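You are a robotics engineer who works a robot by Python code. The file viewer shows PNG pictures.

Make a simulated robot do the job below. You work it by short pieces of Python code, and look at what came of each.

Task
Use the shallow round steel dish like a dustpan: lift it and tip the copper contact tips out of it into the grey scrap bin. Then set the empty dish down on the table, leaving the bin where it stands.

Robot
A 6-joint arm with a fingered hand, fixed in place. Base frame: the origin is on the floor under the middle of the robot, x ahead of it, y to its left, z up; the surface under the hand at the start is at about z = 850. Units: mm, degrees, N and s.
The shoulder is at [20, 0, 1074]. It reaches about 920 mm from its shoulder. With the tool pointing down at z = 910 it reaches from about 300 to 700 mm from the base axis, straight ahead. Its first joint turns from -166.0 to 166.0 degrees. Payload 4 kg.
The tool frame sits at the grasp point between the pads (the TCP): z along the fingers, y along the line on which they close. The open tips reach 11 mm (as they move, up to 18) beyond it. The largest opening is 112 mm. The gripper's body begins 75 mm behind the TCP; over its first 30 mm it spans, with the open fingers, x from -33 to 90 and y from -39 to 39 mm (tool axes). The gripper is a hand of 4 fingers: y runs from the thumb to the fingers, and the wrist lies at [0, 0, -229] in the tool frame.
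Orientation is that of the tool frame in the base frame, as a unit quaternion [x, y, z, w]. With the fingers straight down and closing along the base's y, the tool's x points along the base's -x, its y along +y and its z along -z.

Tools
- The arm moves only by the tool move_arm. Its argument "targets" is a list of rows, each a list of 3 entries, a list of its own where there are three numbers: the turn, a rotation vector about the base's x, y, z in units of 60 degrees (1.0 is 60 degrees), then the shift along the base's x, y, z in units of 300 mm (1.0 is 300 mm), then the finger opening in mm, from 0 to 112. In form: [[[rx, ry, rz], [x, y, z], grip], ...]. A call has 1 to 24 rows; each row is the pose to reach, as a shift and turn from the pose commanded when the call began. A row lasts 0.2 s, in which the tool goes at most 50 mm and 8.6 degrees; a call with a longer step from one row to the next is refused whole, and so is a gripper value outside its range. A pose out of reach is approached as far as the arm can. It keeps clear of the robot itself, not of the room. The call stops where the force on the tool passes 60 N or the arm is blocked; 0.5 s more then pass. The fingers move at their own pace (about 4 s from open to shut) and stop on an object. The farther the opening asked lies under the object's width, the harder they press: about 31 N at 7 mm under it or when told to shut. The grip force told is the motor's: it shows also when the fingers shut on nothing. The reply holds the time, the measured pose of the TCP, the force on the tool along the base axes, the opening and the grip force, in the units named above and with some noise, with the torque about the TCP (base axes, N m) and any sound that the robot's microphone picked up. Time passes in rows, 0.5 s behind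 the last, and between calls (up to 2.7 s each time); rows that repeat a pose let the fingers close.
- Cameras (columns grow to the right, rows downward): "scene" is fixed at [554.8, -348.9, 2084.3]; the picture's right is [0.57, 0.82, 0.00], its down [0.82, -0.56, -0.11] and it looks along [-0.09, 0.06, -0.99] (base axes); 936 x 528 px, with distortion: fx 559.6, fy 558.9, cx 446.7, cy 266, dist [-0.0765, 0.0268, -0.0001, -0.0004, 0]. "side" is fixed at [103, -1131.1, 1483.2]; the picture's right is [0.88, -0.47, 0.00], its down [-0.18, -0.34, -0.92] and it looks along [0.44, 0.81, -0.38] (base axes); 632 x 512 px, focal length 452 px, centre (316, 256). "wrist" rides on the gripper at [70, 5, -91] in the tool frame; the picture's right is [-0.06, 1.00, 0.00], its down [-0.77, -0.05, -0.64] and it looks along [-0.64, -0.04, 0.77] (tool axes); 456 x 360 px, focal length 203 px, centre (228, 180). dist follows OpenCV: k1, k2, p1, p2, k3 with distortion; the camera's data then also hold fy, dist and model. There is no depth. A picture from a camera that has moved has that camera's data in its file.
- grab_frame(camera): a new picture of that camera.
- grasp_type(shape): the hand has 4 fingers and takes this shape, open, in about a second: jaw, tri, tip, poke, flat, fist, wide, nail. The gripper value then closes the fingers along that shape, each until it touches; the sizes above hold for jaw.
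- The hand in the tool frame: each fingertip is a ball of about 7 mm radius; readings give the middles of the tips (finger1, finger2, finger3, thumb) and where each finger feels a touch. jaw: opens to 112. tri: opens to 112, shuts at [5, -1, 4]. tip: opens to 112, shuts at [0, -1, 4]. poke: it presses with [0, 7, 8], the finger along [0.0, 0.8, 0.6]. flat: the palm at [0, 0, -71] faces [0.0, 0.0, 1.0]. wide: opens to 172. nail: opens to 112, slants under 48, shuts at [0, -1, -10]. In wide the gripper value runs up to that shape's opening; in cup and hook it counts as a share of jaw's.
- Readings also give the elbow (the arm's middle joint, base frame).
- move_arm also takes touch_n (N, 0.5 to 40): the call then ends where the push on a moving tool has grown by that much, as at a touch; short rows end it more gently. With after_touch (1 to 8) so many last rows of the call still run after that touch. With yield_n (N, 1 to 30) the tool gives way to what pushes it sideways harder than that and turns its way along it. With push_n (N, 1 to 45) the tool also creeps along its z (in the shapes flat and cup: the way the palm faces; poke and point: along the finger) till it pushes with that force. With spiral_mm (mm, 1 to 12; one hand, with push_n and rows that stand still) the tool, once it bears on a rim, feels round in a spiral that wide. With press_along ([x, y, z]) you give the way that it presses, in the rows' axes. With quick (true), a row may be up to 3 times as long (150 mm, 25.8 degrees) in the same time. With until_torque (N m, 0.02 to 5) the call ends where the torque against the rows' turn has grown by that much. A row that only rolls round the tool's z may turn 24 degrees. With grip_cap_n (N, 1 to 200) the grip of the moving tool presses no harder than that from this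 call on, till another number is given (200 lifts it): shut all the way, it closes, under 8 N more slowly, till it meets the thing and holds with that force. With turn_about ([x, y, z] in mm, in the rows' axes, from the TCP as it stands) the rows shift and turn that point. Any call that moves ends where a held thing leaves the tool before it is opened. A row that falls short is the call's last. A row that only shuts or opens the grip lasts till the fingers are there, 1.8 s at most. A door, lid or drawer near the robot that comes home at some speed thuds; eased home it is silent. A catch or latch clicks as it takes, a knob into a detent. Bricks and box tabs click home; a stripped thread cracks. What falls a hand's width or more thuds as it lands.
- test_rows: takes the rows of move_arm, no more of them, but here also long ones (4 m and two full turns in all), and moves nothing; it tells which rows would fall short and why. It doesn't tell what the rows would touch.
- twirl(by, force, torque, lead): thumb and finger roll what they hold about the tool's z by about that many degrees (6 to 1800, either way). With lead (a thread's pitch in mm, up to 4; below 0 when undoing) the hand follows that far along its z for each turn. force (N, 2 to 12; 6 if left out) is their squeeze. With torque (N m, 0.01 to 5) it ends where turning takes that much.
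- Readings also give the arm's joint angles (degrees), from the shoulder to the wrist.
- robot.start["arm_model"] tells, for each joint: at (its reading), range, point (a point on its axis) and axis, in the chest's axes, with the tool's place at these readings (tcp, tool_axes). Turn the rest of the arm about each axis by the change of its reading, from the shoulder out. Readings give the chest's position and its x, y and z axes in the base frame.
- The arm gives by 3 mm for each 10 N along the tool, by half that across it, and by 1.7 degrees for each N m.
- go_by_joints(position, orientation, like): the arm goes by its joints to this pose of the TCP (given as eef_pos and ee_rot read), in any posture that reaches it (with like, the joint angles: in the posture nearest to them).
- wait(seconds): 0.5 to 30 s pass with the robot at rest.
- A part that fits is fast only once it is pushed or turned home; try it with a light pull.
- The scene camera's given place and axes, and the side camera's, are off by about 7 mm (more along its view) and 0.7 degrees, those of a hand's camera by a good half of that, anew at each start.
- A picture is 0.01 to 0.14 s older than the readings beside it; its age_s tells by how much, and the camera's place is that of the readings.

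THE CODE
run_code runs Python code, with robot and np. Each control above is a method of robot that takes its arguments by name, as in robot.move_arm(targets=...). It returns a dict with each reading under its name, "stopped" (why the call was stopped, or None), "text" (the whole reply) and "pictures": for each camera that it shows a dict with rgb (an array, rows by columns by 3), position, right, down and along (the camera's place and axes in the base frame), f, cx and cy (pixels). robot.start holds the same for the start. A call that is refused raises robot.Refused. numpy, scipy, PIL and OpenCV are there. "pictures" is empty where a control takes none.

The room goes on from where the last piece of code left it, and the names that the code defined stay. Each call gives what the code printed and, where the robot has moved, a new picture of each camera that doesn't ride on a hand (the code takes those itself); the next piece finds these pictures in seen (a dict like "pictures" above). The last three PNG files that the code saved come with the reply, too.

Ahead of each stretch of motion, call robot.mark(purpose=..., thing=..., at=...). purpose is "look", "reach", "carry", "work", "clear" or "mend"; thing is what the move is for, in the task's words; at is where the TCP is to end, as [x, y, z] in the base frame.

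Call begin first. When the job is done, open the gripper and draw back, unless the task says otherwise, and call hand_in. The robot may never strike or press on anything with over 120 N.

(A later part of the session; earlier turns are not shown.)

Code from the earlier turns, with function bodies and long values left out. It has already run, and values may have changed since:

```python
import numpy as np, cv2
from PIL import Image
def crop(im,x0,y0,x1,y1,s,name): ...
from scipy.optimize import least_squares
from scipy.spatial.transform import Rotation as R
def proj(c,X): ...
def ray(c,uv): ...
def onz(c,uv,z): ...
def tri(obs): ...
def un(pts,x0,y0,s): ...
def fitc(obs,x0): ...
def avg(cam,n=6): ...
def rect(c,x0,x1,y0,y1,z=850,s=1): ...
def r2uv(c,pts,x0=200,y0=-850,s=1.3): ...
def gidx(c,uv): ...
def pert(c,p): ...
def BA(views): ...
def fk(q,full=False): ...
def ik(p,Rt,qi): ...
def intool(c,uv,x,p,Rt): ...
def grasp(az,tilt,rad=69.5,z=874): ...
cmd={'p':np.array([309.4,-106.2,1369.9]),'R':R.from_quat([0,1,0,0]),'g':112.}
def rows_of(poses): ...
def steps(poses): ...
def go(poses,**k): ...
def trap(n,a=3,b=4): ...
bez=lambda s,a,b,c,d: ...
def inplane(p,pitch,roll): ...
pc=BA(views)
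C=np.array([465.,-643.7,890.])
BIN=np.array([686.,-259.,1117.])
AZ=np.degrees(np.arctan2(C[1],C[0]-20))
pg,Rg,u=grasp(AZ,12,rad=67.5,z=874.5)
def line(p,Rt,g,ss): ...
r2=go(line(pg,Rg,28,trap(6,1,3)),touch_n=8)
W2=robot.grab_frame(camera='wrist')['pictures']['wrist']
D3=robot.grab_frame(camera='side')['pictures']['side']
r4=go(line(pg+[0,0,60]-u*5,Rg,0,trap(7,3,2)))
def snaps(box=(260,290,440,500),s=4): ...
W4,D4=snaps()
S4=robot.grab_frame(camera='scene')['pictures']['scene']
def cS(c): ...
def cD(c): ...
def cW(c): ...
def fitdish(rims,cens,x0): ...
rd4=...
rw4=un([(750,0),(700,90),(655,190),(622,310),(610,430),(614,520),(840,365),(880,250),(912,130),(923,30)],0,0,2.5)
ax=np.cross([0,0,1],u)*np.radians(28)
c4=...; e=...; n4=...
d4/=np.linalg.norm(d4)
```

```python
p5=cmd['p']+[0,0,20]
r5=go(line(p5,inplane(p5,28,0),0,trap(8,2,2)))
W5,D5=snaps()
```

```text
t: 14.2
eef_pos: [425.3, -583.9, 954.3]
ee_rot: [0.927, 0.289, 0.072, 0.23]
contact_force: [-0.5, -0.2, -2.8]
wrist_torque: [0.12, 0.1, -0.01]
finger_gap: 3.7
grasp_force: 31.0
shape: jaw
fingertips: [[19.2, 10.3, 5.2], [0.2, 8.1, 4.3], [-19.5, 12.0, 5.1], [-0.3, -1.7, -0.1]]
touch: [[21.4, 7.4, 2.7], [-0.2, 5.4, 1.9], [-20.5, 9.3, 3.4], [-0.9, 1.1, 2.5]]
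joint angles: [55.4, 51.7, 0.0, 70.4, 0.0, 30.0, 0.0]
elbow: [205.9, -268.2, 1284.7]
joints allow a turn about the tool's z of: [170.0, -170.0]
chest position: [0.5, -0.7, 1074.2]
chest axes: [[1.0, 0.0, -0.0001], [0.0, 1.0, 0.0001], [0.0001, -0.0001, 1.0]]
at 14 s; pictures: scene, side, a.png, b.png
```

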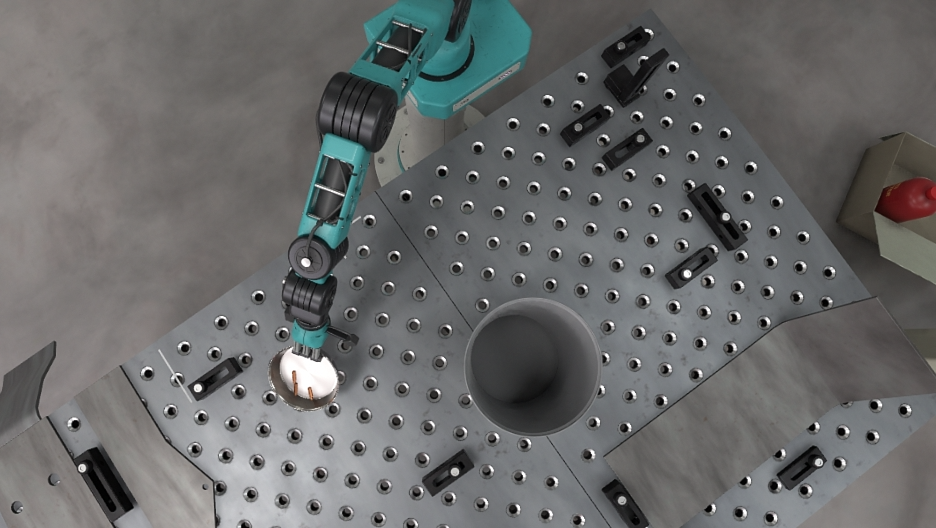

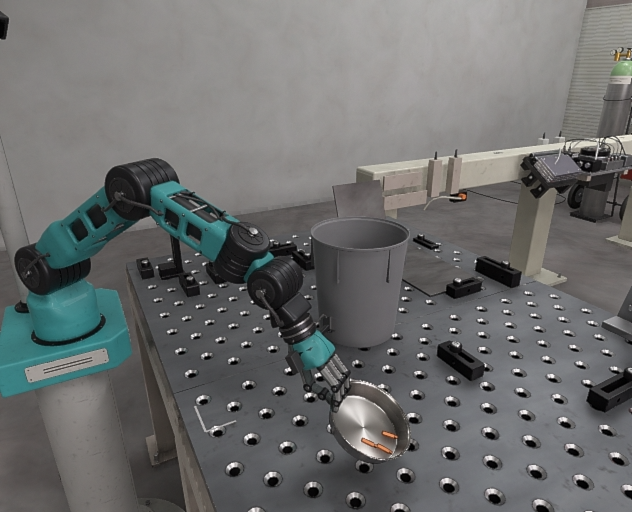

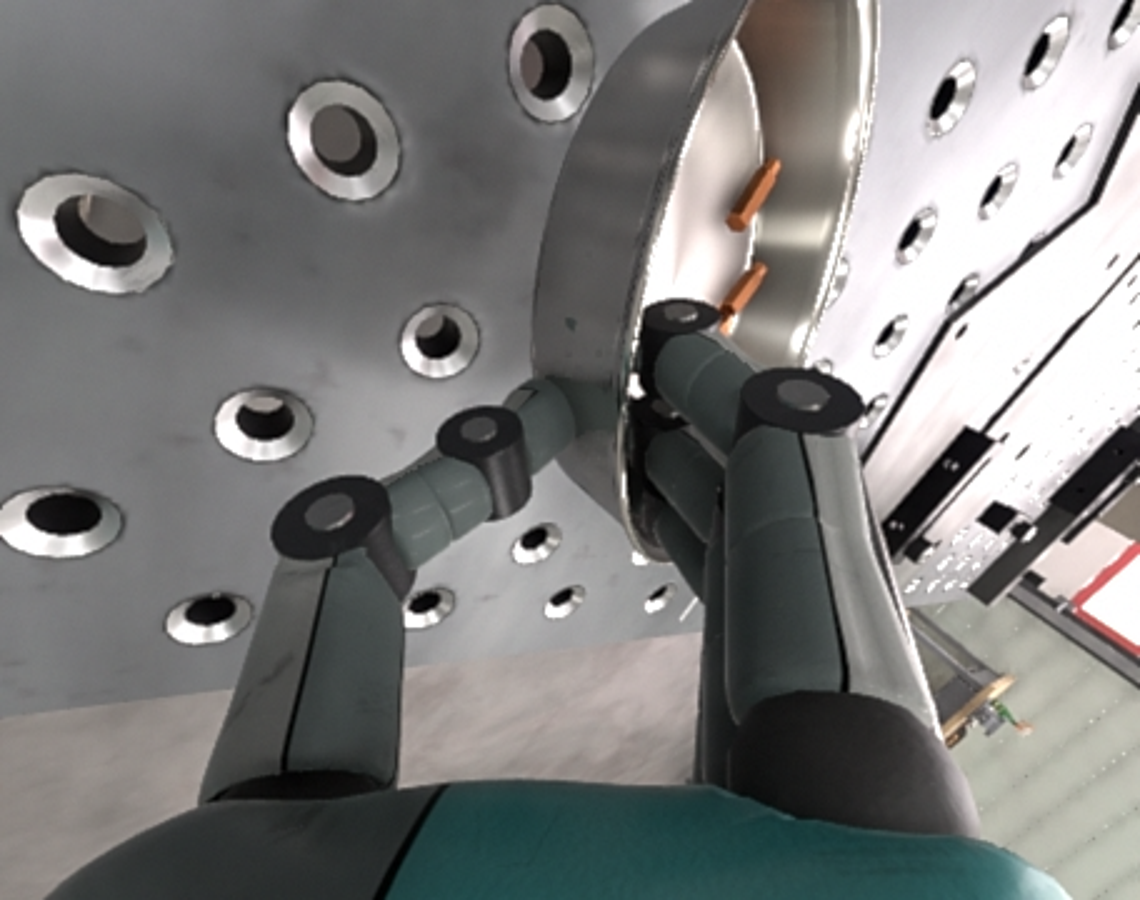

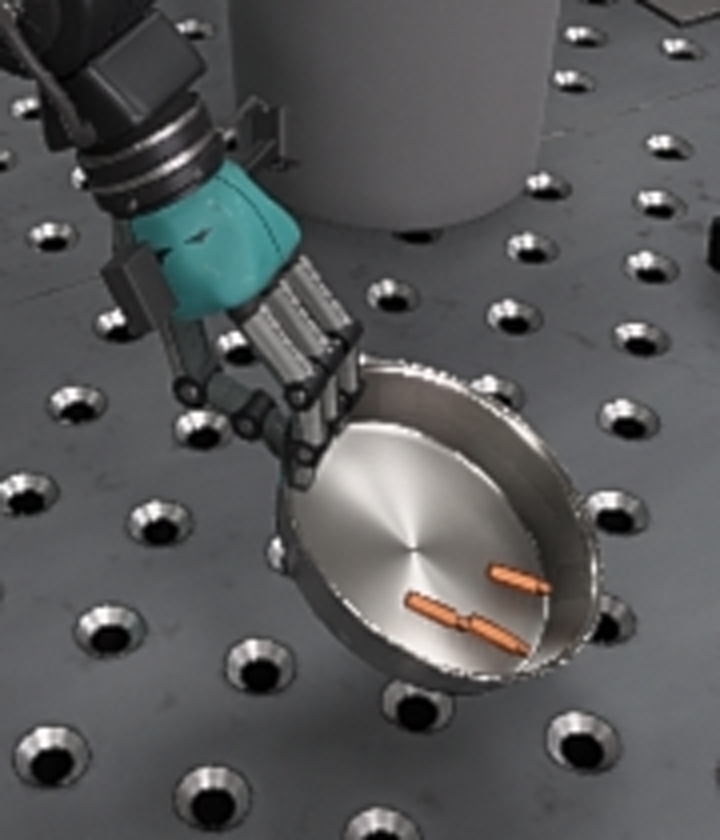

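```python
rd5=un([(375,360),(440,372),(510,410),(570,480),(600,560),(590,630),(540,672),(480,678),(410,658),(340,595),(298,520)],260,290,4)
rw5=un([(745,0),(695,100),(655,200),(630,310),(616,430),(622,520),(808,360),(845,250),(872,130),(880,30)],0,0,2.5)
c5,n5,e=fitdish([(cD(D5),rd5),(cW(W5),rw5)],[(cD(D5),un([413,549],260,290,4))],[470,-645,935,ax[0],ax[1]])
print(c5,n5,np.degrees(np.arccos(n5[2])),e)
R5=R.from_quat(r5['ee_rot']);ct=R5.inv().apply(c5-r5['eef_pos']);nt=R5.inv().apply(n5);print(ct,nt)
R4=R.from_quat(r4['ee_rot']);print(R4.inv().apply(c4-r4['eef_pos']),R4.inv().apply(n4))
print(Rg.inv().apply(C-pg),Rg.inv().apply([0,0,1]))
def dishframe(droop):
    # dish pose in tool frame for a given droop (deg); columns: x=far side, y=left, z=normal
    Q0=Rg.inv()*R.from_matrix(np.c_[u,np.cross([0,0,1],u),[0,0,1]])
    dr=R.from_rotvec(np.array([1,0,0])*np.radians(droop));piv=np.array([0,5,2.])
    return piv+dr.apply(Rg.inv().apply(C-pg)-piv),dr*Q0
for d in (36,43):
    a,b=dishframe(d);print(d,a,b.apply([0,0,1]))
def pourpose(yaw,rel,t,cen,droop=43):
    a=np.radians(rel);axd=np.cross([0,0,1],[np.cos(a),np.sin(a),0])
    Qd=R.from_euler('z',yaw,degrees=True)*R.from_rotvec(axd*np.radians(t))
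    cT,QT=dishframe(droop);Rt=Qd*QT.inv();return cen-Rt.apply(cT),Rt
for dro in (43,20):
 for rel in (-90,-70,-50,-30):
  for yaw in (-21,-40,-60,-80,-100):
    q=np.array([21,30,70,0,40,0.]);out=[]
    for t in (25,50,70,90,110):
        p,Rt=pourpose(yaw,rel,t,BIN+[0,0,95],dro);q,e=ik(p,Rt,q);out.append((np.round(q),round(e)))
    if out[-1][1]<3:print(dro,rel,yaw,[o[1] for o in out],out[0][0],out[2][0],out[-1][0])
```

```text
[ 465.81 -641.11  941.93] [ 0.25 -0.33  0.91] 24.770707428948477 [ 0.6  0.4  0.7  0.1  0.3  0.2  0.   0.4  1.3  0.4  1.6  0.6  0.4  1.3  0.2  0.4  0.1  0.1  0.1  0.3  0.3 -0.2 -0. ]
[ 0.81 56.18 43.71] [ 0.02  0.79 -0.61]
[ 2.75 61.27 39.96] [ 0.02  0.74 -0.67]
[-0.   69.25 -1.13] [ 0.    0.21 -0.98]
36 [-0.   58.82 37.23] [ 0.    0.74 -0.67]
43 [-0.   54.12 43.53] [ 0.    0.82 -0.57]
43 -90 -21 [0, 0, 0, 0, 0] [ 31.  23.  95. -22.   6.  18.] [ 42.  31.  97. -54. -11.  43.] [ 43.  42.  99. -77. -34.  56.]
43 -90 -40 [0, 0, 0, 0, 0] [16. 21. 96.  7.  4. 33.] [ 28.  24. 107. -23. -27.  58.] [ 31.  34. 111. -49. -57.  68.]
43 -90 -60 [0, 0, 0, 0, 0] [ 2. 29. 84. 35. 13. 45.] [  8.  26. 103.  20. -26.  86.] [  5.  35. 107.  41. -57. 139.]
43 -90 -80 [0, 0, 0, 0, 0] [-5. 48. 49. 65. 29. 37.] [-4. 37. 85. 50. -9. 98.] [ -5.  46.  87.  68. -34. 147.]
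43 -90 -100 [62, 20, 0, 0, 0] [-7. 61. 25. 83. 29. 29.] [-8. 60. 36. 74. 10. 79.] [ -8.  63.  45.  79. -16. 125.]
43 -70 -40 [0, 0, 0, 0, 0] [18. 22. 88.  3. 19. 32.] [ 37.  26.  86. -41.  11.  67.] [ 46.  36.  87. -67. -10.  87.]
43 -70 -60 [0, 0, 0, 0, 0] [ 5. 29. 78. 30. 26. 42.] [ 22.  21.  93. -11.   3.  79.] [ 34.  26. 104. -39. -28.  94.]
43 -70 -80 [0, 0, 0, 0, 0] [-3. 49. 38. 67. 41. 28.] [ 7. 25. 87. 20.  7. 92.] [ 14.  23. 105.   8. -35. 123.]
43 -70 -100 [65, 11, 0, 0, 0] [-5. 57. 27. 80. 38. 30.] [-2. 39. 64. 48. 19. 94.] [ -1.  32.  92.  45. -22. 141.]
43 -50 -60 [0, 0, 0, 0, 0] [ 7. 31. 67. 30. 41. 35.] [ 33.  32.  62. -40.  41.  92.] [ 47.  43.  56. -73.  15. 122.]
43 -30 -100 [93, 48, 18, 12, 0] [-1. 50. 33. 73. 52. 28.] [ 23.  45.  28. -32.  74. 126.] [ 42.  43.  44. -66.  29. 151.]
20 -90 -40 [0, 0, 0, 0, 0] [ 25.  27.  75. -15.  38.  36.] [ 40.  32.  90. -53.  -2.  53.] [ 42.  47.  94. -83. -35.  47.]
20 -90 -60 [0, 0, 0, 0, 0] [13. 29. 72. 11. 39. 45.] [ 26.  25. 100. -23. -15.  66.] [ 31.  40. 105. -61. -60.  52.]
20 -90 -80 [0, 0, 0, 0, 0] [ 4. 40. 52. 41. 49. 44.] [ 10.  27.  96.  13. -15.  87.] [  6.  39. 103.  41. -64. 133.]
20 -90 -100 [41, 0, 0, 0, 0] [-1. 53. 30. 67. 51. 37.] [-1. 37. 78. 42. -2. 97.] [ -3.  50.  83.  68. -41. 142.]
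20 -70 -60 [0, 0, 0, 0, 0] [17. 32. 61.  2. 54. 48.] [ 37.  31.  79. -47.  15.  80.] [ 44.  41.  89. -74. -22.  79.]
20 -70 -80 [0, 0, 0, 0, 0] [ 7. 43. 40. 39. 63. 40.] [ 24.  25.  88. -18.   6.  88.] [ 33.  32. 104. -47. -43.  85.]
20 -70 -100 [43, 0, 0, 0, 0] [ 2. 49. 32. 58. 59. 43.] [ 11.  27.  83.  12.   8. 101.] [ 13.  29. 105.  12. -50. 125.]
20 -50 -100 [53, 0, 0, 0, 0] [ 6. 47. 33. 46. 69. 50.] [ 25.  30.  69. -22.  30. 111.] [ 37.  30.  95. -48. -23. 109.]
at 14 s; pictures: none, as the robot has not moved
```

```python
def dishpts(d):
    cT,QT=dishframe(d);a=np.linspace(0,2*np.pi,36,endpoint=False);o=[]
    for rr,h in [(76,0),(66,-31),(42,-41)]:o.append(cT+QT.apply(np.c_[rr*np.cos(a),rr*np.sin(a),0*a+h]))
    return np.vstack(o)
g_=lambda xs,ys,zs:np.array([[x,y,z] for x in xs for y in ys for z in zs],float)
handpts=np.vstack([g_([-28,28],[-45,0,45],[-60,-35,0]),g_([-33,33],[-39,0,39],[-75,-95,-116,-140,-165]),g_([-52,90],[-15,20],[-80,-100,-118]),g_([-55,0,55],[-55,0,55],[-185,-229,-270])])
def binclear(X):
    r=np.linalg.norm(X[:,:2]-BIN[:2],axis=1)-120;h=X[:,2]-BIN[2]
    return np.hypot(np.maximum(r,0),np.maximum(h,0)).min()
def place(pitch,roll,ptool,z):
    p=np.array([620,-230,z],float)
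    for _ in range(20):
        Rt=inplane(p,pitch,roll);p[:2]=BIN[:2]-Rt.apply(ptool)[:2]
    return p,inplane(p,pitch,roll)
def check(poses,q,ds=(41,)):
    for p,Rt,g in poses:
        q,e=ik(p,Rt,q)
        print(np.round(p),np.round(q),round(e),'hand',round(binclear(p+Rt.apply(handpts))),[(round(binclear(p+Rt.apply(dishpts(d)))),round(np.degrees(np.arccos((Rt*dishframe(d)[1]).apply([0,0,1])[2]))),round(np.linalg.norm((lambda X:X[X[:,2].argmin()])(p+Rt.apply(dishpts(d)[:36]))[:2]-BIN[:2]))) for d in ds])
    return q
pb,Rb=place(40,0,ct,1200)
a0=cmd['p'].copy()
carry=[]
for s in trap(20,4,5):
    p=bez(s,a0,a0+[0,15,215],pb+[-90,-230,15],pb);carry.append((p,inplane(p,28+12*min(1,2*s),0),0))
print(steps(carry));q=check(carry,[55,52,70,0,30,0])
def pourat(s):
    roll=100*(1-(1-min(s,1))**1.25);pitch=40+70*s**1.15
    return place(pitch,roll,ct+(np.array([0,65,2])-ct)*min(s,1)**1.5,1200+37*s)+(0,)
v=np.array([.35,.7,1,1,1,1,1,1,1,1,1,1,.95,.9,.8,.75,.7,.65,.6,.6,.55,.5,.4,.2]);ss=np.cumsum(v)/v.sum()
pour=[pourat(s) for s in ss]
print(max(np.degrees((a[1]*b[1].inv()).magnitude()) for a,b in zip(pour,pour[1:])))
check(pour,q,(41,0,-30))
print(robot.test_rows(targets=rows_of(carry[1::2]+pour[1::2]))['text'])
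```

```text
(np.float64(39.67031791685217), np.float64(3.4647437730888933))
[ 424. -583.  963.] [55. 51. 71. -0. 30. -0.] 0 hand 194 [(247, 25, 475)]
[ 424. -582.  979.] [55. 49. 71. -0. 31. -0.] 0 hand 193 [(245, 24, 473)]
[ 426. -579. 1001.] [55. 47. 71. -0. 32. -0.] 0 hand 190 [(242, 23, 470)]
[ 429. -574. 1029.] [55. 45. 72. -0. 33. -0.] 0 hand 184 [(235, 22, 463)]
[ 435. -565. 1061.] [54. 42. 72. -0. 34. -0.] 0 hand 176 [(223, 20, 452)]
[ 443. -554. 1089.] [53. 39. 72. -0. 35. -0.] 0 hand 166 [(208, 19, 437)]
[ 453. -540. 1113.] [51. 37. 73. -0. 35. -0.] 0 hand 157 [(190, 17, 418)]
[ 464. -524. 1134.] [50. 34. 73. -0. 35. -0.] 0 hand 149 [(170, 16, 396)]
[ 477. -505. 1152.] [48. 32. 75. -0. 34. -0.] 0 hand 142 [(150, 14, 370)]
[ 492. -484. 1167.] [46. 30. 76. -0. 34. -0.] 0 hand 135 [(126, 13, 341)]
[ 507. -460. 1179.] [43. 29. 76. -0. 35. -0.] 0 hand 127 [(100, 13, 309)]
[ 523. -433. 1188.] [41. 28. 76. -0. 36. -0.] 0 hand 104 [(75, 13, 273)]
[ 540. -404. 1195.] [38. 27. 76. -0. 37. -0.] 0 hand 82 [(56, 13, 235)]
[ 557. -371. 1200.] [35. 26. 77. -0. 37. -0.] 0 hand 65 [(44, 13, 194)]
[ 575. -336. 1202.] [31. 25. 78. -0. 37. -0.] 0 hand 57 [(40, 13, 151)]
[ 590. -304. 1203.] [28. 25. 78. -0. 37. -0.] 0 hand 57 [(40, 13, 116)]
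[ 602. -277. 1202.] [25. 25. 79. -0. 36. -0.] 0 hand 56 [(39, 13, 92)]
[ 611. -256. 1201.] [23. 24. 79. -0. 36. -0.] 0 hand 55 [(39, 13, 78)]
[ 617. -241. 1200.] [22. 24. 79. -0. 36. -0.] 0 hand 55 [(38, 13, 73)]
[ 619. -234. 1200.] [21. 24. 80. -0. 36. -0.] 0 hand 54 [(37, 13, 72)]
6.934753250567033
[ 620. -232. 1201.] [21. 24. 80. -0. 35.  2.] 0 hand 54 [(39, 12, 73), (71, 29, 86), (75, 59, 87)]
[ 622. -228. 1202.] [21. 23. 82. -0. 32.  7.] 0 hand 53 [(43, 12, 73), (72, 31, 86), (76, 60, 87)]
[ 626. -224. 1204.] [20. 23. 85. -0. 27. 14.] 0 hand 51 [(47, 13, 74), (73, 34, 86), (78, 63, 86)]
[ 630. -219. 1206.] [20. 22. 87. -0. 22. 20.] 0 hand 50 [(50, 16, 73), (74, 38, 85), (80, 66, 86)]
[ 635. -215. 1208.] [19. 21. 90. -0. 17. 26.] 0 hand 49 [(51, 21, 71), (74, 42, 83), (80, 69, 83)]
[ 640. -211. 1210.] [19. 21. 92. -0. 11. 33.] 0 hand 49 [(51, 26, 67), (73, 46, 81), (80, 71, 82)]
[ 646. -208. 1212.] [18. 21. 94. -0.  6. 39.] 0 hand 50 [(49, 33, 62), (72, 50, 77), (79, 74, 79)]
[ 652. -205. 1214.] [18. 21. 96. -0.  0. 45.] 0 hand 51 [(48, 39, 56), (69, 55, 73), (75, 76, 77)]
[ 658. -203. 1216.] [18. 22. 98. -0. -6. 51.] 0 hand 53 [(46, 45, 49), (67, 59, 68), (72, 79, 75)]
[ 663. -201. 1218.] [ 17.  22.  99.  -0. -12.  56.] 0 hand 56 [(45, 52, 41), (65, 64, 62), (68, 81, 70)]
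[ 669. -199. 1220.] [ 17.  23. 100.  -0. -18.  62.] 0 hand 59 [(44, 58, 33), (62, 69, 55), (63, 83, 67)]
[ 674. -198. 1222.] [ 17.  24. 101.  -0. -24.  67.] 0 hand 63 [(45, 65, 25), (58, 74, 47), (58, 86, 64)]
[ 679. -197. 1224.] [ 17.  25. 102.  -0. -30.  72.] 0 hand 64 [(45, 71, 20), (53, 79, 39), (53, 88, 57)]
[ 683. -196. 1226.] [ 16.  26. 103.  -0. -35.  77.] 0 hand 61 [(44, 77, 20), (49, 83, 31), (48, 90, 54)]
[ 686. -196. 1227.] [ 16.  28. 103.  -0. -40.  81.] 0 hand 58 [(43, 82, 24), (45, 87, 23), (44, 92, 48)]
[ 689. -195. 1229.] [ 16.  29. 103.  -0. -45.  84.] 0 hand 55 [(43, 87, 20), (42, 91, 16), (40, 94, 45)]
[ 691. -195. 1230.] [ 16.  30. 104.  -0. -49.  88.] 0 hand 53 [(43, 91, 27), (40, 95, 12), (37, 96, 39)]
[ 693. -195. 1231.] [ 16.  31. 103.  -0. -53.  90.] 0 hand 47 [(44, 95, 34), (38, 98, 6), (34, 97, 34)]
[ 694. -195. 1233.] [ 16.  32. 103.  -0. -56.  93.] 0 hand 42 [(45, 99, 40), (37, 101, 4), (32, 99, 32)]
[ 696. -196. 1234.] [ 16.  34. 103.  -0. -60.  95.] 0 hand 38 [(47, 102, 46), (37, 104, 9), (30, 101, 26)]
[ 697. -196. 1235.] [ 16.  35. 103.  -0. -63.  97.] 0 hand 35 [(49, 105, 51), (37, 106, 14), (28, 102, 21)]
[ 697. -196. 1236.] [ 16.  36. 102.  -0. -66.  99.] 0 hand 32 [(51, 107, 55), (37, 109, 19), (27, 104, 17)]
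[ 698. -196. 1237.] [ 16.  37. 102.  -0. -68. 100.] 0 hand 29 [(53, 109, 58), (37, 111, 25), (26, 105, 18)]
[ 698. -196. 1237.] [ 16.  37. 102.  -0. -69. 100.] 0 hand 28 [(54, 110, 60), (38, 112, 26), (26, 106, 16)]
every row is in reach
fingertips at the last pose, as now bent (base frame): [[694.0, -208.0, 1255.0], [700.0, -205.0, 1237.0], [707.0, -208.0, 1220.0], [699.0, -194.0, 1238.0]]
at 14 s; pictures: scene, side
```

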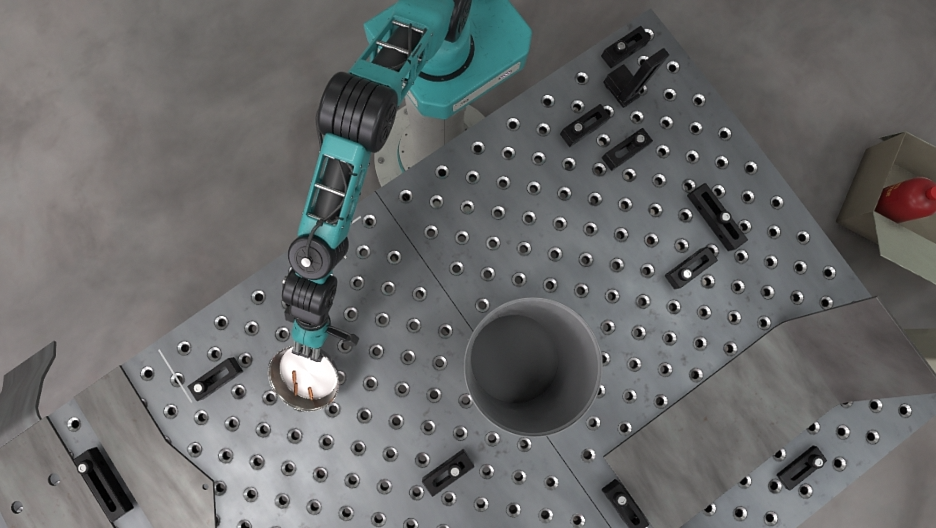

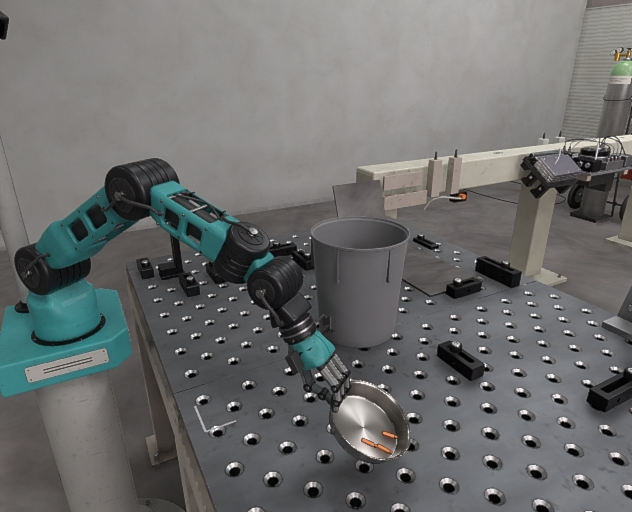

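```python
robot.mark(purpose='carry',thing='steel dish',at=pb.tolist())
r6=go(carry)
W6,D6=snaps((220,90,440,290),4)
```

```text
t: 18.6
eef_pos: [620.3, -233.9, 1201.2]
ee_rot: [0.776, 0.529, 0.195, 0.283]
contact_force: [0.6, 0.3, -3.6]
wrist_torque: [0.07, 0.26, -0.02]
finger_gap: 3.3
grasp_force: 31.1
shape: jaw
fingertips: [[19.1, 8.7, 5.0], [0.2, 8.1, 4.3], [-19.3, 10.7, 4.5], [0.6, -2.8, 0.6]]
touch: [[20.6, 7.0, 2.5], [0.0, 4.8, 1.8], [-20.1, 9.1, 3.4], [-0.2, 0.3, 3.7]]
joint angles: [21.4, 24.4, 0.0, 79.6, -0.2, 35.8, 0.2]
elbow: [199.4, -69.7, 1412.9]
joints allow a turn about the tool's z of: [170.0, -170.0]
chest position: [0.5, -0.6, 1074.2]
chest axes: [[1.0, 0.0, -0.0001], [0.0, 1.0, 0.0], [0.0001, 0.0, 1.0]]
at 19 s; pictures: scene, side, a.png, b.png
```

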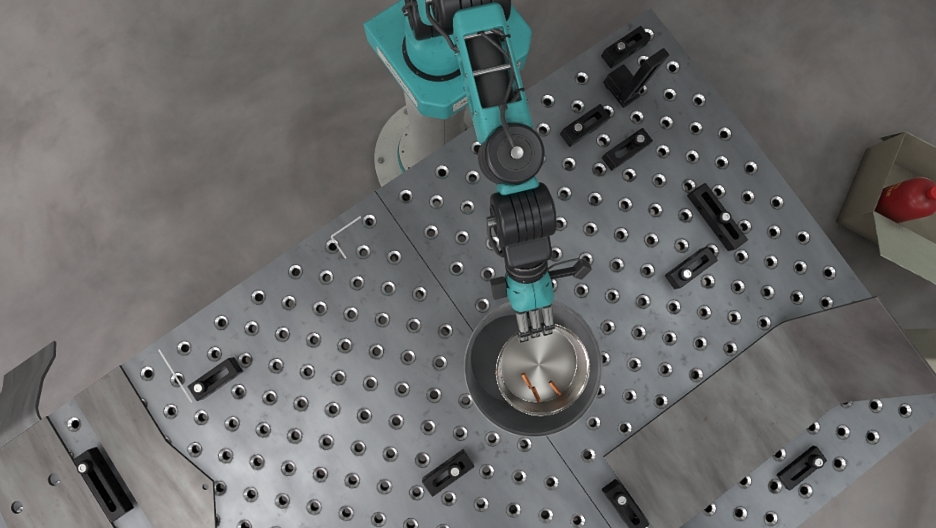

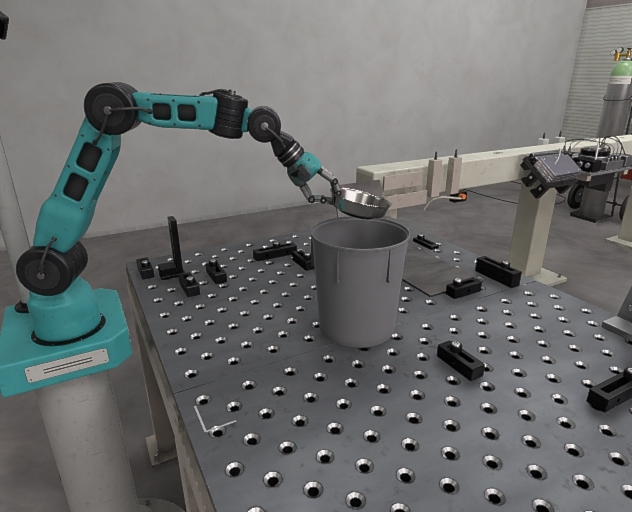

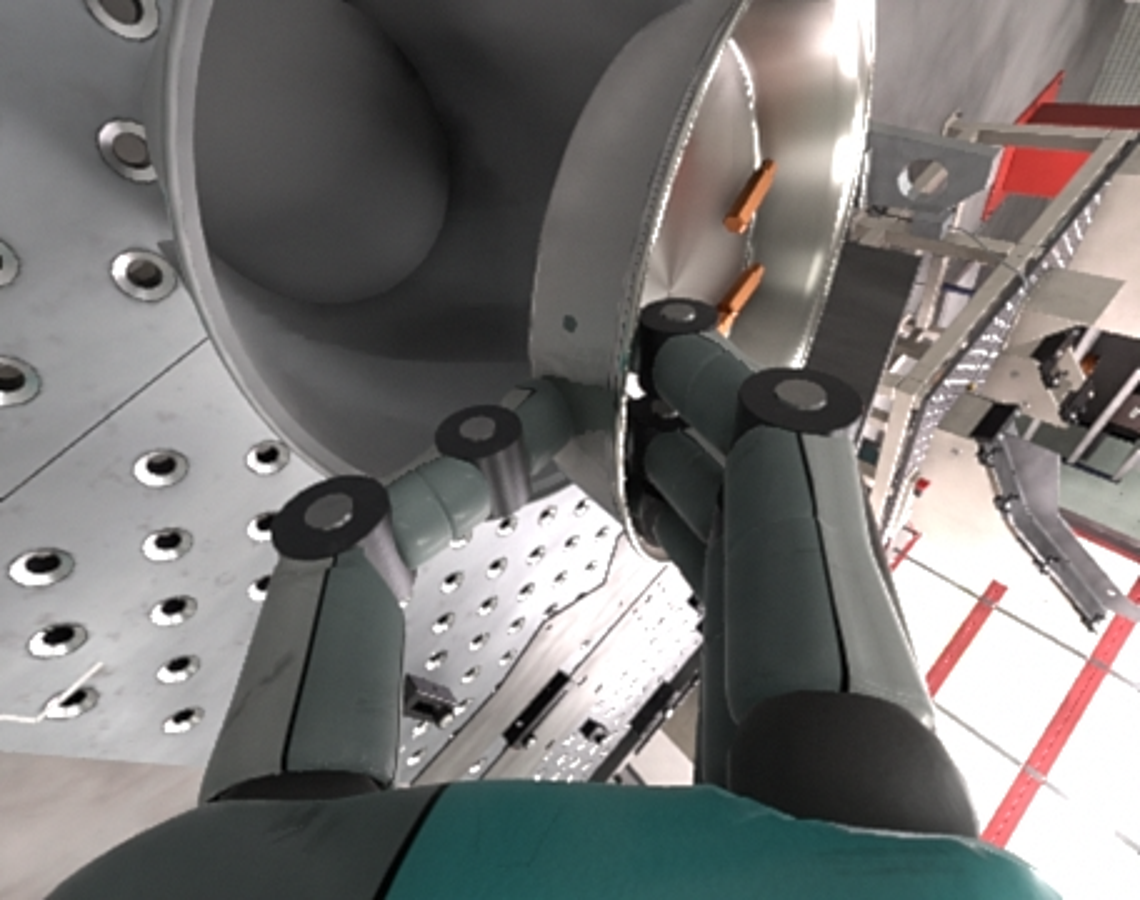

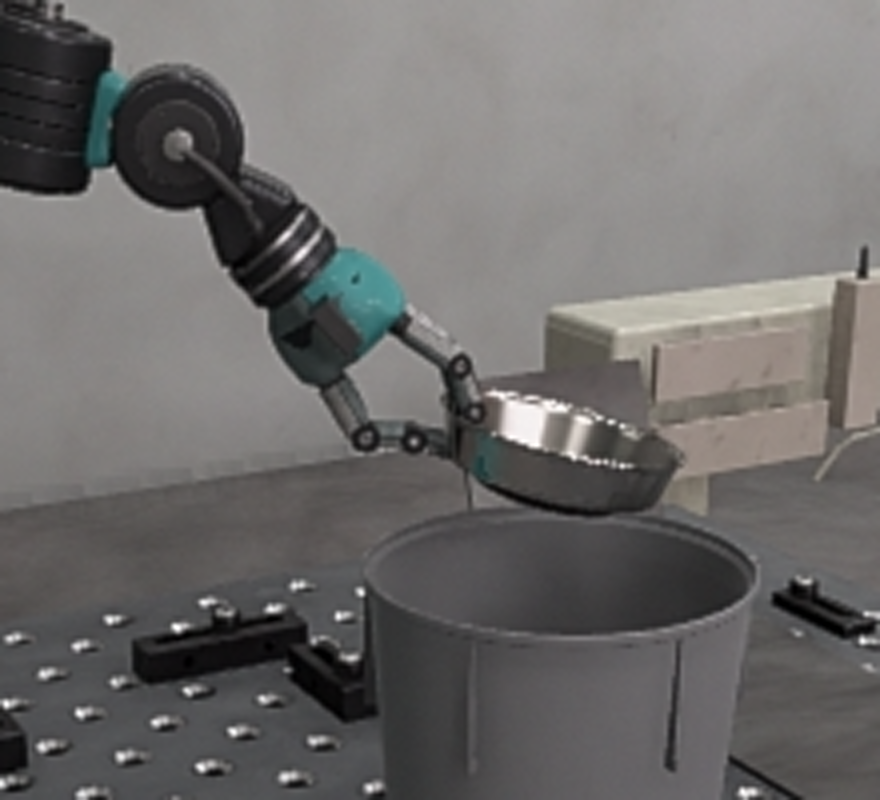

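```python
v=np.array([.3,.6,.9,1,1,1,1,1,1,1,1,1,1,.95,.9,.85,.8,.7,.65,.6,.55,.5,.4,.2]);ss=np.cumsum(v)/v.sum()*0.88
pour=[pourat(s) for s in ss];print(steps(pour))
robot.mark(purpose='work',thing='tip the copper contact tips into the scrap bin',at=pour[-1][0].tolist())
r7=go(pour)
W7,D7=snaps((220,90,440,290),4)
S7=robot.grab_frame(camera='scene')['pictures']['scene'];crop(S7['rgb'],450,285,615,450,5,'c.png')
```

```text
(np.float64(5.903332583733659), np.float64(6.0219385316860246))
t: 23.7
eef_pos: [694.6, -196.5, 1233.8]
ee_rot: [0.63, -0.106, 0.764, 0.088]
contact_force: [-0.5, 0.4, -3.5]
wrist_torque: [0.22, 0.02, 0.04]
finger_gap: 3.5
grasp_force: 30.7
shape: jaw
fingertips: [[18.5, 7.9, 2.2], [-0.5, 5.0, 3.1], [-19.2, 6.9, 1.1], [-0.2, -6.1, 2.6]]
touch: [[22.2, 5.4, 6.3], [-0.2, 0.8, 3.0], [-20.4, 2.7, 2.3], [0.2, -2.0, 2.5]]
joint angles: [16.3, 32.5, 0.0, 103.2, -0.3, -56.2, 92.7]
elbow: [249.4, -68.6, 1382.1]
joints allow a turn about the tool's z of: [80.0, -260.0]
chest position: [0.4, -0.6, 1074.2]
chest axes: [[1.0, 0.0, 0.0], [0.0, 1.0, 0.0], [0.0, 0.0, 1.0]]
heard: thud, thud, thud
at 24 s; pictures: scene, side, a.png, b.png, c.png
```

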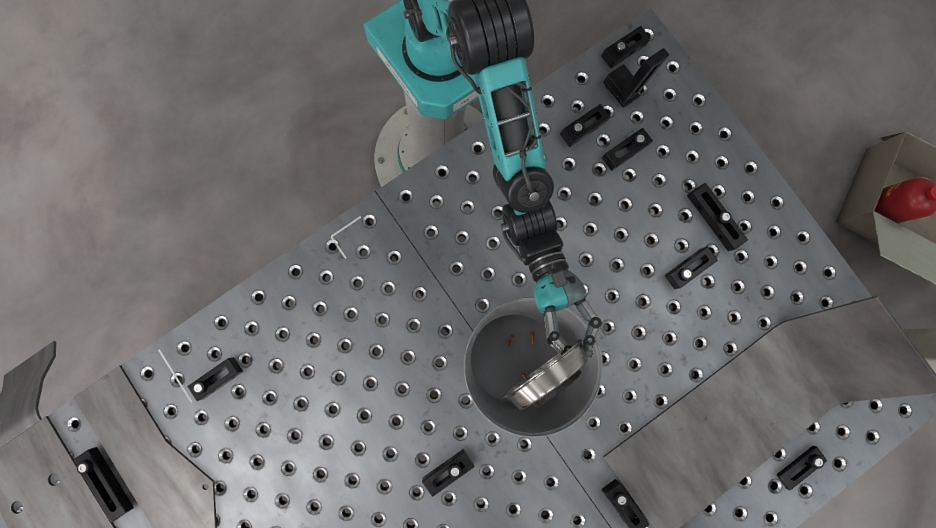

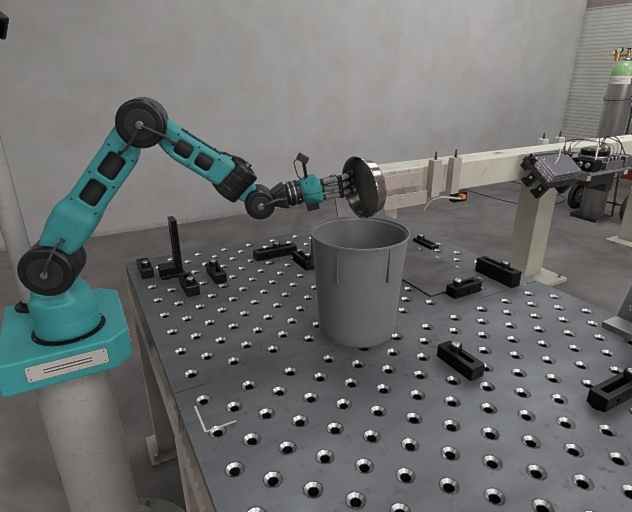

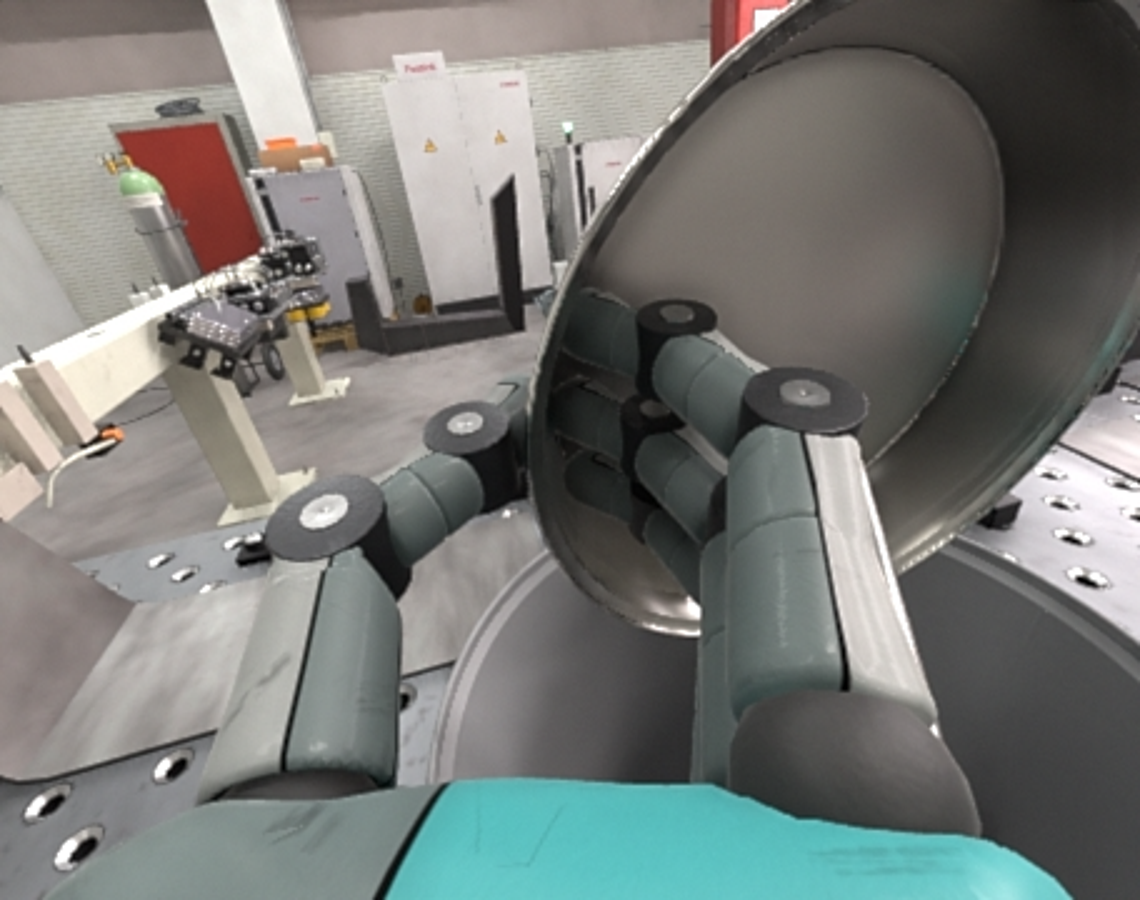

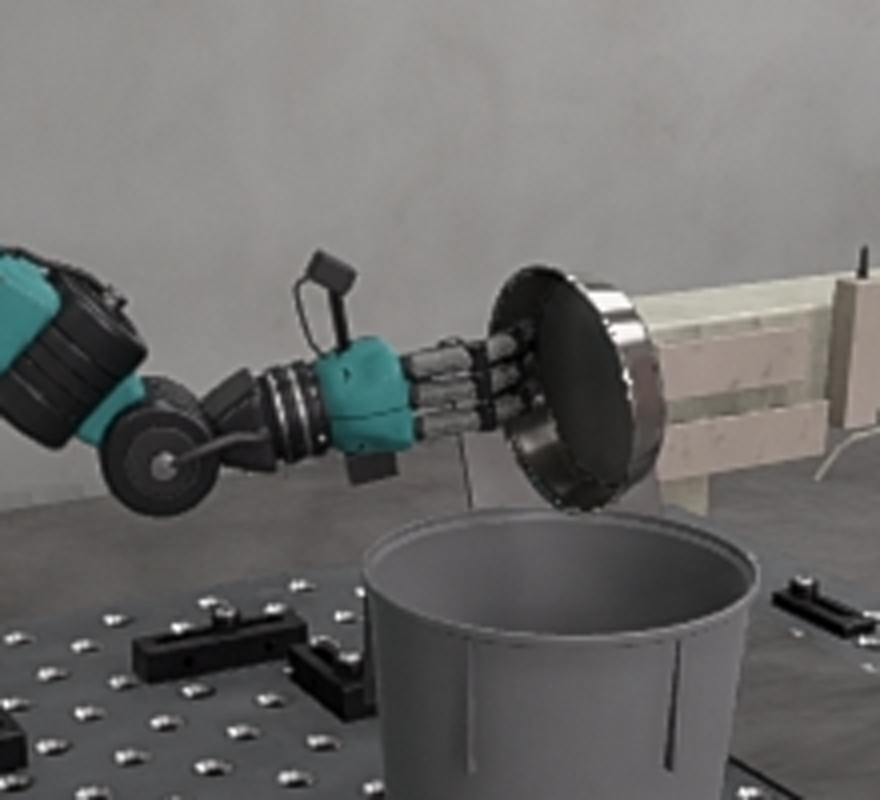

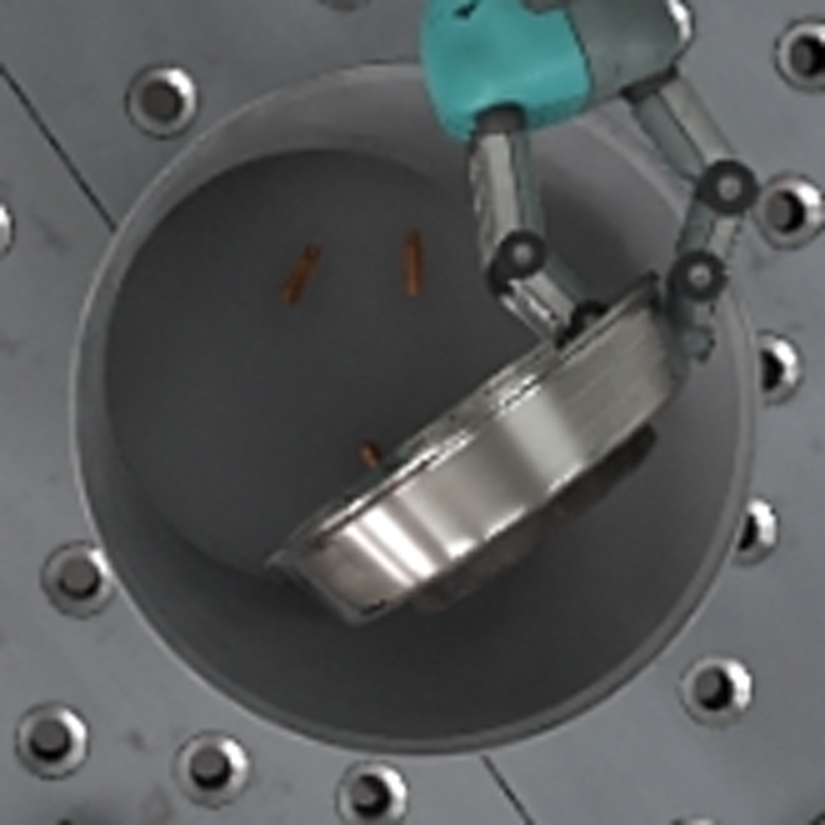

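```python
b0=cmd['p'].copy();pit0=40+70*.88**1.15;rol0=100*(1-.12**1.25)
pe=pg+u*15;pe[2]=945
back=[]
for s in trap(24,3,5):
    k=min(1,s/0.8);k=0.5*k+0.5*k*k*(3-2*k)
    p=bez(s,b0,b0+[-45,-60,-5],pe+[25,40,300],pe)
    back.append((p,inplane(p,pit0+(33-pit0)*k,rol0*(1-k)),0))
print(steps(back));check(back,[16,32,103,0,-56,93],(41,0))
print(robot.test_rows(targets=rows_of(back))['text'])
mc=min(min(binclear(p+Rt.apply(X)) for X in (handpts,dishpts(42),dishpts(0))) for p,Rt,g in back);print(mc)
assert mc>25 and steps(back)[0]<50 and steps(back)[1]<8.5
robot.mark(purpose='carry',thing='empty steel dish',at=pg.tolist())
r8=go(back)
W8,D8=snaps()
S8=robot.grab_frame(camera='scene')['pictures']['scene'];crop(S8['rgb'],450,285,615,450,5,'c.png')
```

```text
(np.float64(37.14583314267012), np.float64(8.59918702055111))
[ 693. -198. 1232.] [ 16.  32. 104.  -0. -56.  92.] 0 hand 44 [(45, 98, 37), (38, 100, 6)]
[ 689. -203. 1232.] [ 17.  31. 104.  -0. -54.  90.] 0 hand 46 [(45, 96, 29), (39, 99, 15)]
[ 682. -213. 1232.] [ 18.  30. 104.  -0. -51.  87.] 0 hand 51 [(46, 92, 23), (42, 96, 32)]
[ 671. -228. 1231.] [ 19.  28. 105.  -0. -46.  83.] 0 hand 56 [(48, 86, 35), (47, 91, 48)]
[ 659. -247. 1230.] [ 21.  26. 105.  -0. -40.  77.] 0 hand 61 [(50, 79, 61), (53, 86, 78)]
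[ 646. -267. 1229.] [ 23.  24. 105.  -0. -33.  71.] 0 hand 66 [(53, 71, 93), (59, 81, 99)]
[ 631. -290. 1226.] [ 25.  23. 103.  -0. -26.  64.] 0 hand 65 [(53, 63, 128), (66, 75, 132)]
[ 615. -314. 1223.] [ 28.  22. 101.  -0. -18.  57.] 0 hand 60 [(54, 55, 163), (71, 68, 155)]
[ 599. -339. 1218.] [ 30.  22.  99.  -0. -10.  50.] 0 hand 54 [(67, 46, 198), (79, 62, 176)]
[ 583. -366. 1212.] [33. 22. 96. -0. -2. 43.] 0 hand 55 [(79, 38, 239), (88, 56, 209)]
[ 566. -392. 1204.] [36. 23. 92. -0.  6. 36.] 0 hand 71 [(89, 30, 273), (97, 49, 229)]
[ 549. -419. 1194.] [38. 25. 88. -0. 14. 29.] 0 hand 72 [(97, 23, 310), (106, 44, 248)]
[ 532. -445. 1182.] [41. 27. 83. -0. 21. 22.] 0 hand 89 [(103, 18, 343), (117, 38, 279)]
[ 516. -471. 1167.] [43. 30. 79. -0. 27. 16.] 0 hand 114 [(116, 15, 372), (130, 33, 295)]
[ 501. -495. 1149.] [46. 33. 75. -0. 32. 10.] 0 hand 127 [(136, 15, 390), (144, 29, 310)]
[ 487. -518. 1128.] [48. 36. 71. -0. 36.  6.] 0 hand 131 [(158, 16, 398), (158, 25, 337)]
[ 473. -539. 1103.] [50. 40. 68. -0. 38.  2.] 0 hand 141 [(180, 19, 409), (176, 22, 349)]
[ 462. -558. 1075.] [52. 43. 67. -0. 37. -0.] 0 hand 155 [(202, 20, 432), (197, 21, 370)]
[ 452. -574. 1043.] [53. 45. 68. -0. 34. -0.] 0 hand 170 [(223, 20, 453), (218, 21, 389)]
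[ 445. -585. 1014.] [54. 48. 69. -0. 30. -0.] 0 hand 180 [(237, 20, 468), (232, 21, 402)]
[ 440. -593.  988.] [55. 50. 70. -0. 27. -0.] 0 hand 188 [(246, 20, 478), (241, 21, 410)]
[ 437. -597.  967.] [55. 52. 70. -0. 25. -0.] 0 hand 193 [(252, 20, 484), (247, 21, 416)]
[ 436. -599.  952.] [55. 53. 70. -0. 24. -0.] 0 hand 195 [(255, 20, 487), (250, 21, 418)]
[ 435. -601.  945.] [55. 54. 70. -0. 23. -0.] 0 hand 197 [(256, 20, 488), (251, 21, 420)]
every row is in reach
fingertips at the last pose, as now bent (base frame): [[456.0, -597.0, 947.0], [439.0, -605.0, 946.0], [424.0, -617.0, 948.0], [433.0, -598.0, 940.0]]
37.77786813285434
Traceback (most recent call last):
  File "code19", line 12, in <module>
    assert mc>25 and steps(back)[0]<50 and steps(back)[1]<8.5
           ^^^^^^^^^^^^^^^^^^^^^^^^^^^^^^^^^^^^^^^^^^^^^^^^^^
AssertionError
at 24 s; pictures: scene, side
```

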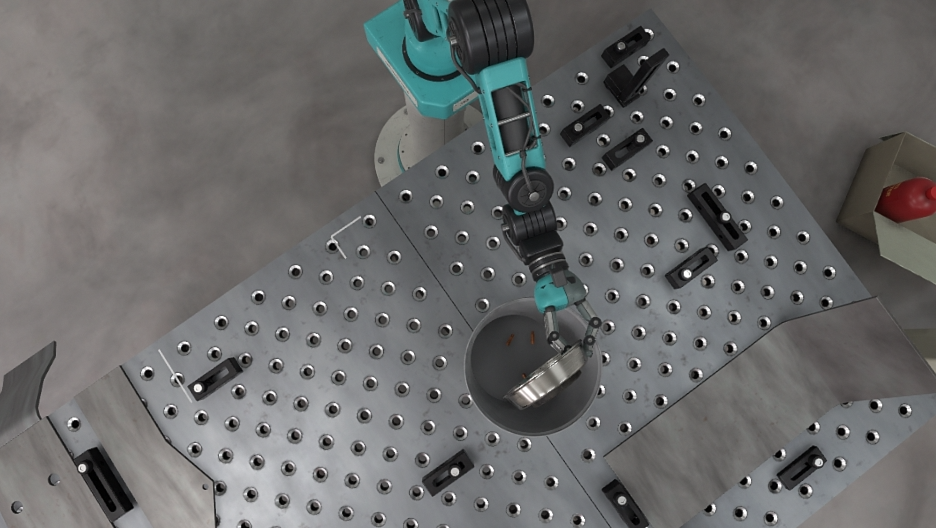

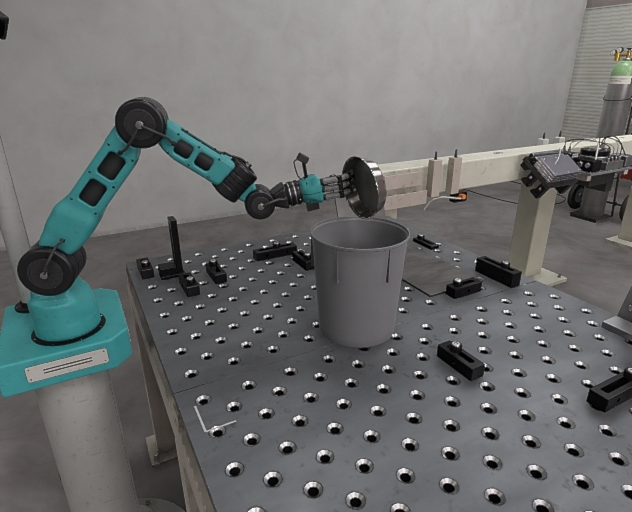

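```python
back=[]
for s in trap(24,3,4):
    k=min(1,s/0.96);k=0.5*k+0.5*k*k*(3-2*k)
    p=bez(s,b0,b0+[-45,-60,-5],pe+[25,40,300],pe)
    back.append((p,inplane(p,pit0+(33-pit0)*k,rol0*(1-k)),0))
mc=min(min(binclear(p+Rt.apply(X)) for X in (handpts,dishpts(42),dishpts(0))) for p,Rt,g in back);print(mc,steps(back))
print(min((p+Rt.apply(dishpts(43)))[:,2].min() for p,Rt,g in back))
assert mc>25 and steps(back)[0]<50 and steps(back)[1]<8.5
robot.mark(purpose='carry',thing='empty steel dish',at=pg.tolist())
r8=go(back)
W8,D8=snaps()
S8=robot.grab_frame(camera='scene')['pictures']['scene'];crop(S8['rgb'],450,285,615,450,5,'c.png')
```

```text
37.63770774541263 (np.float64(37.28035203309888), np.float64(7.041705216233538))
884.2211001630479
t: 29.2
eef_pos: [434.3, -601.6, 945.6]
ee_rot: [0.915, 0.286, 0.084, 0.27]
contact_force: [-1.4, -0.2, -3.4]
wrist_torque: [0.17, 0.1, 0.01]
finger_gap: 3.7
grasp_force: 31.1
shape: jaw
fingertips: [[18.5, 7.9, 2.2], [0.1, 6.8, 2.7], [-18.8, 10.3, 3.7], [-0.3, -5.6, 2.1]]
touch: [[20.4, 4.1, 1.3], [0.1, 3.0, 2.6], [-20.8, 7.4, 2.9], [0.0, 0.0, 3.3]]
joint angles: [55.3, 53.6, 0.0, 70.4, 0.1, 23.1, -0.1]
elbow: [213.0, -277.1, 1275.3]
joints allow a turn about the tool's z of: [170.0, -170.0]
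chest position: [0.4, -0.7, 1074.2]
chest axes: [[1.0, 0.0, 0.0], [0.0, 1.0, 0.0], [0.0, 0.0, 1.0]]
at 29 s; pictures: scene, side, a.png, b.png, c.png
```

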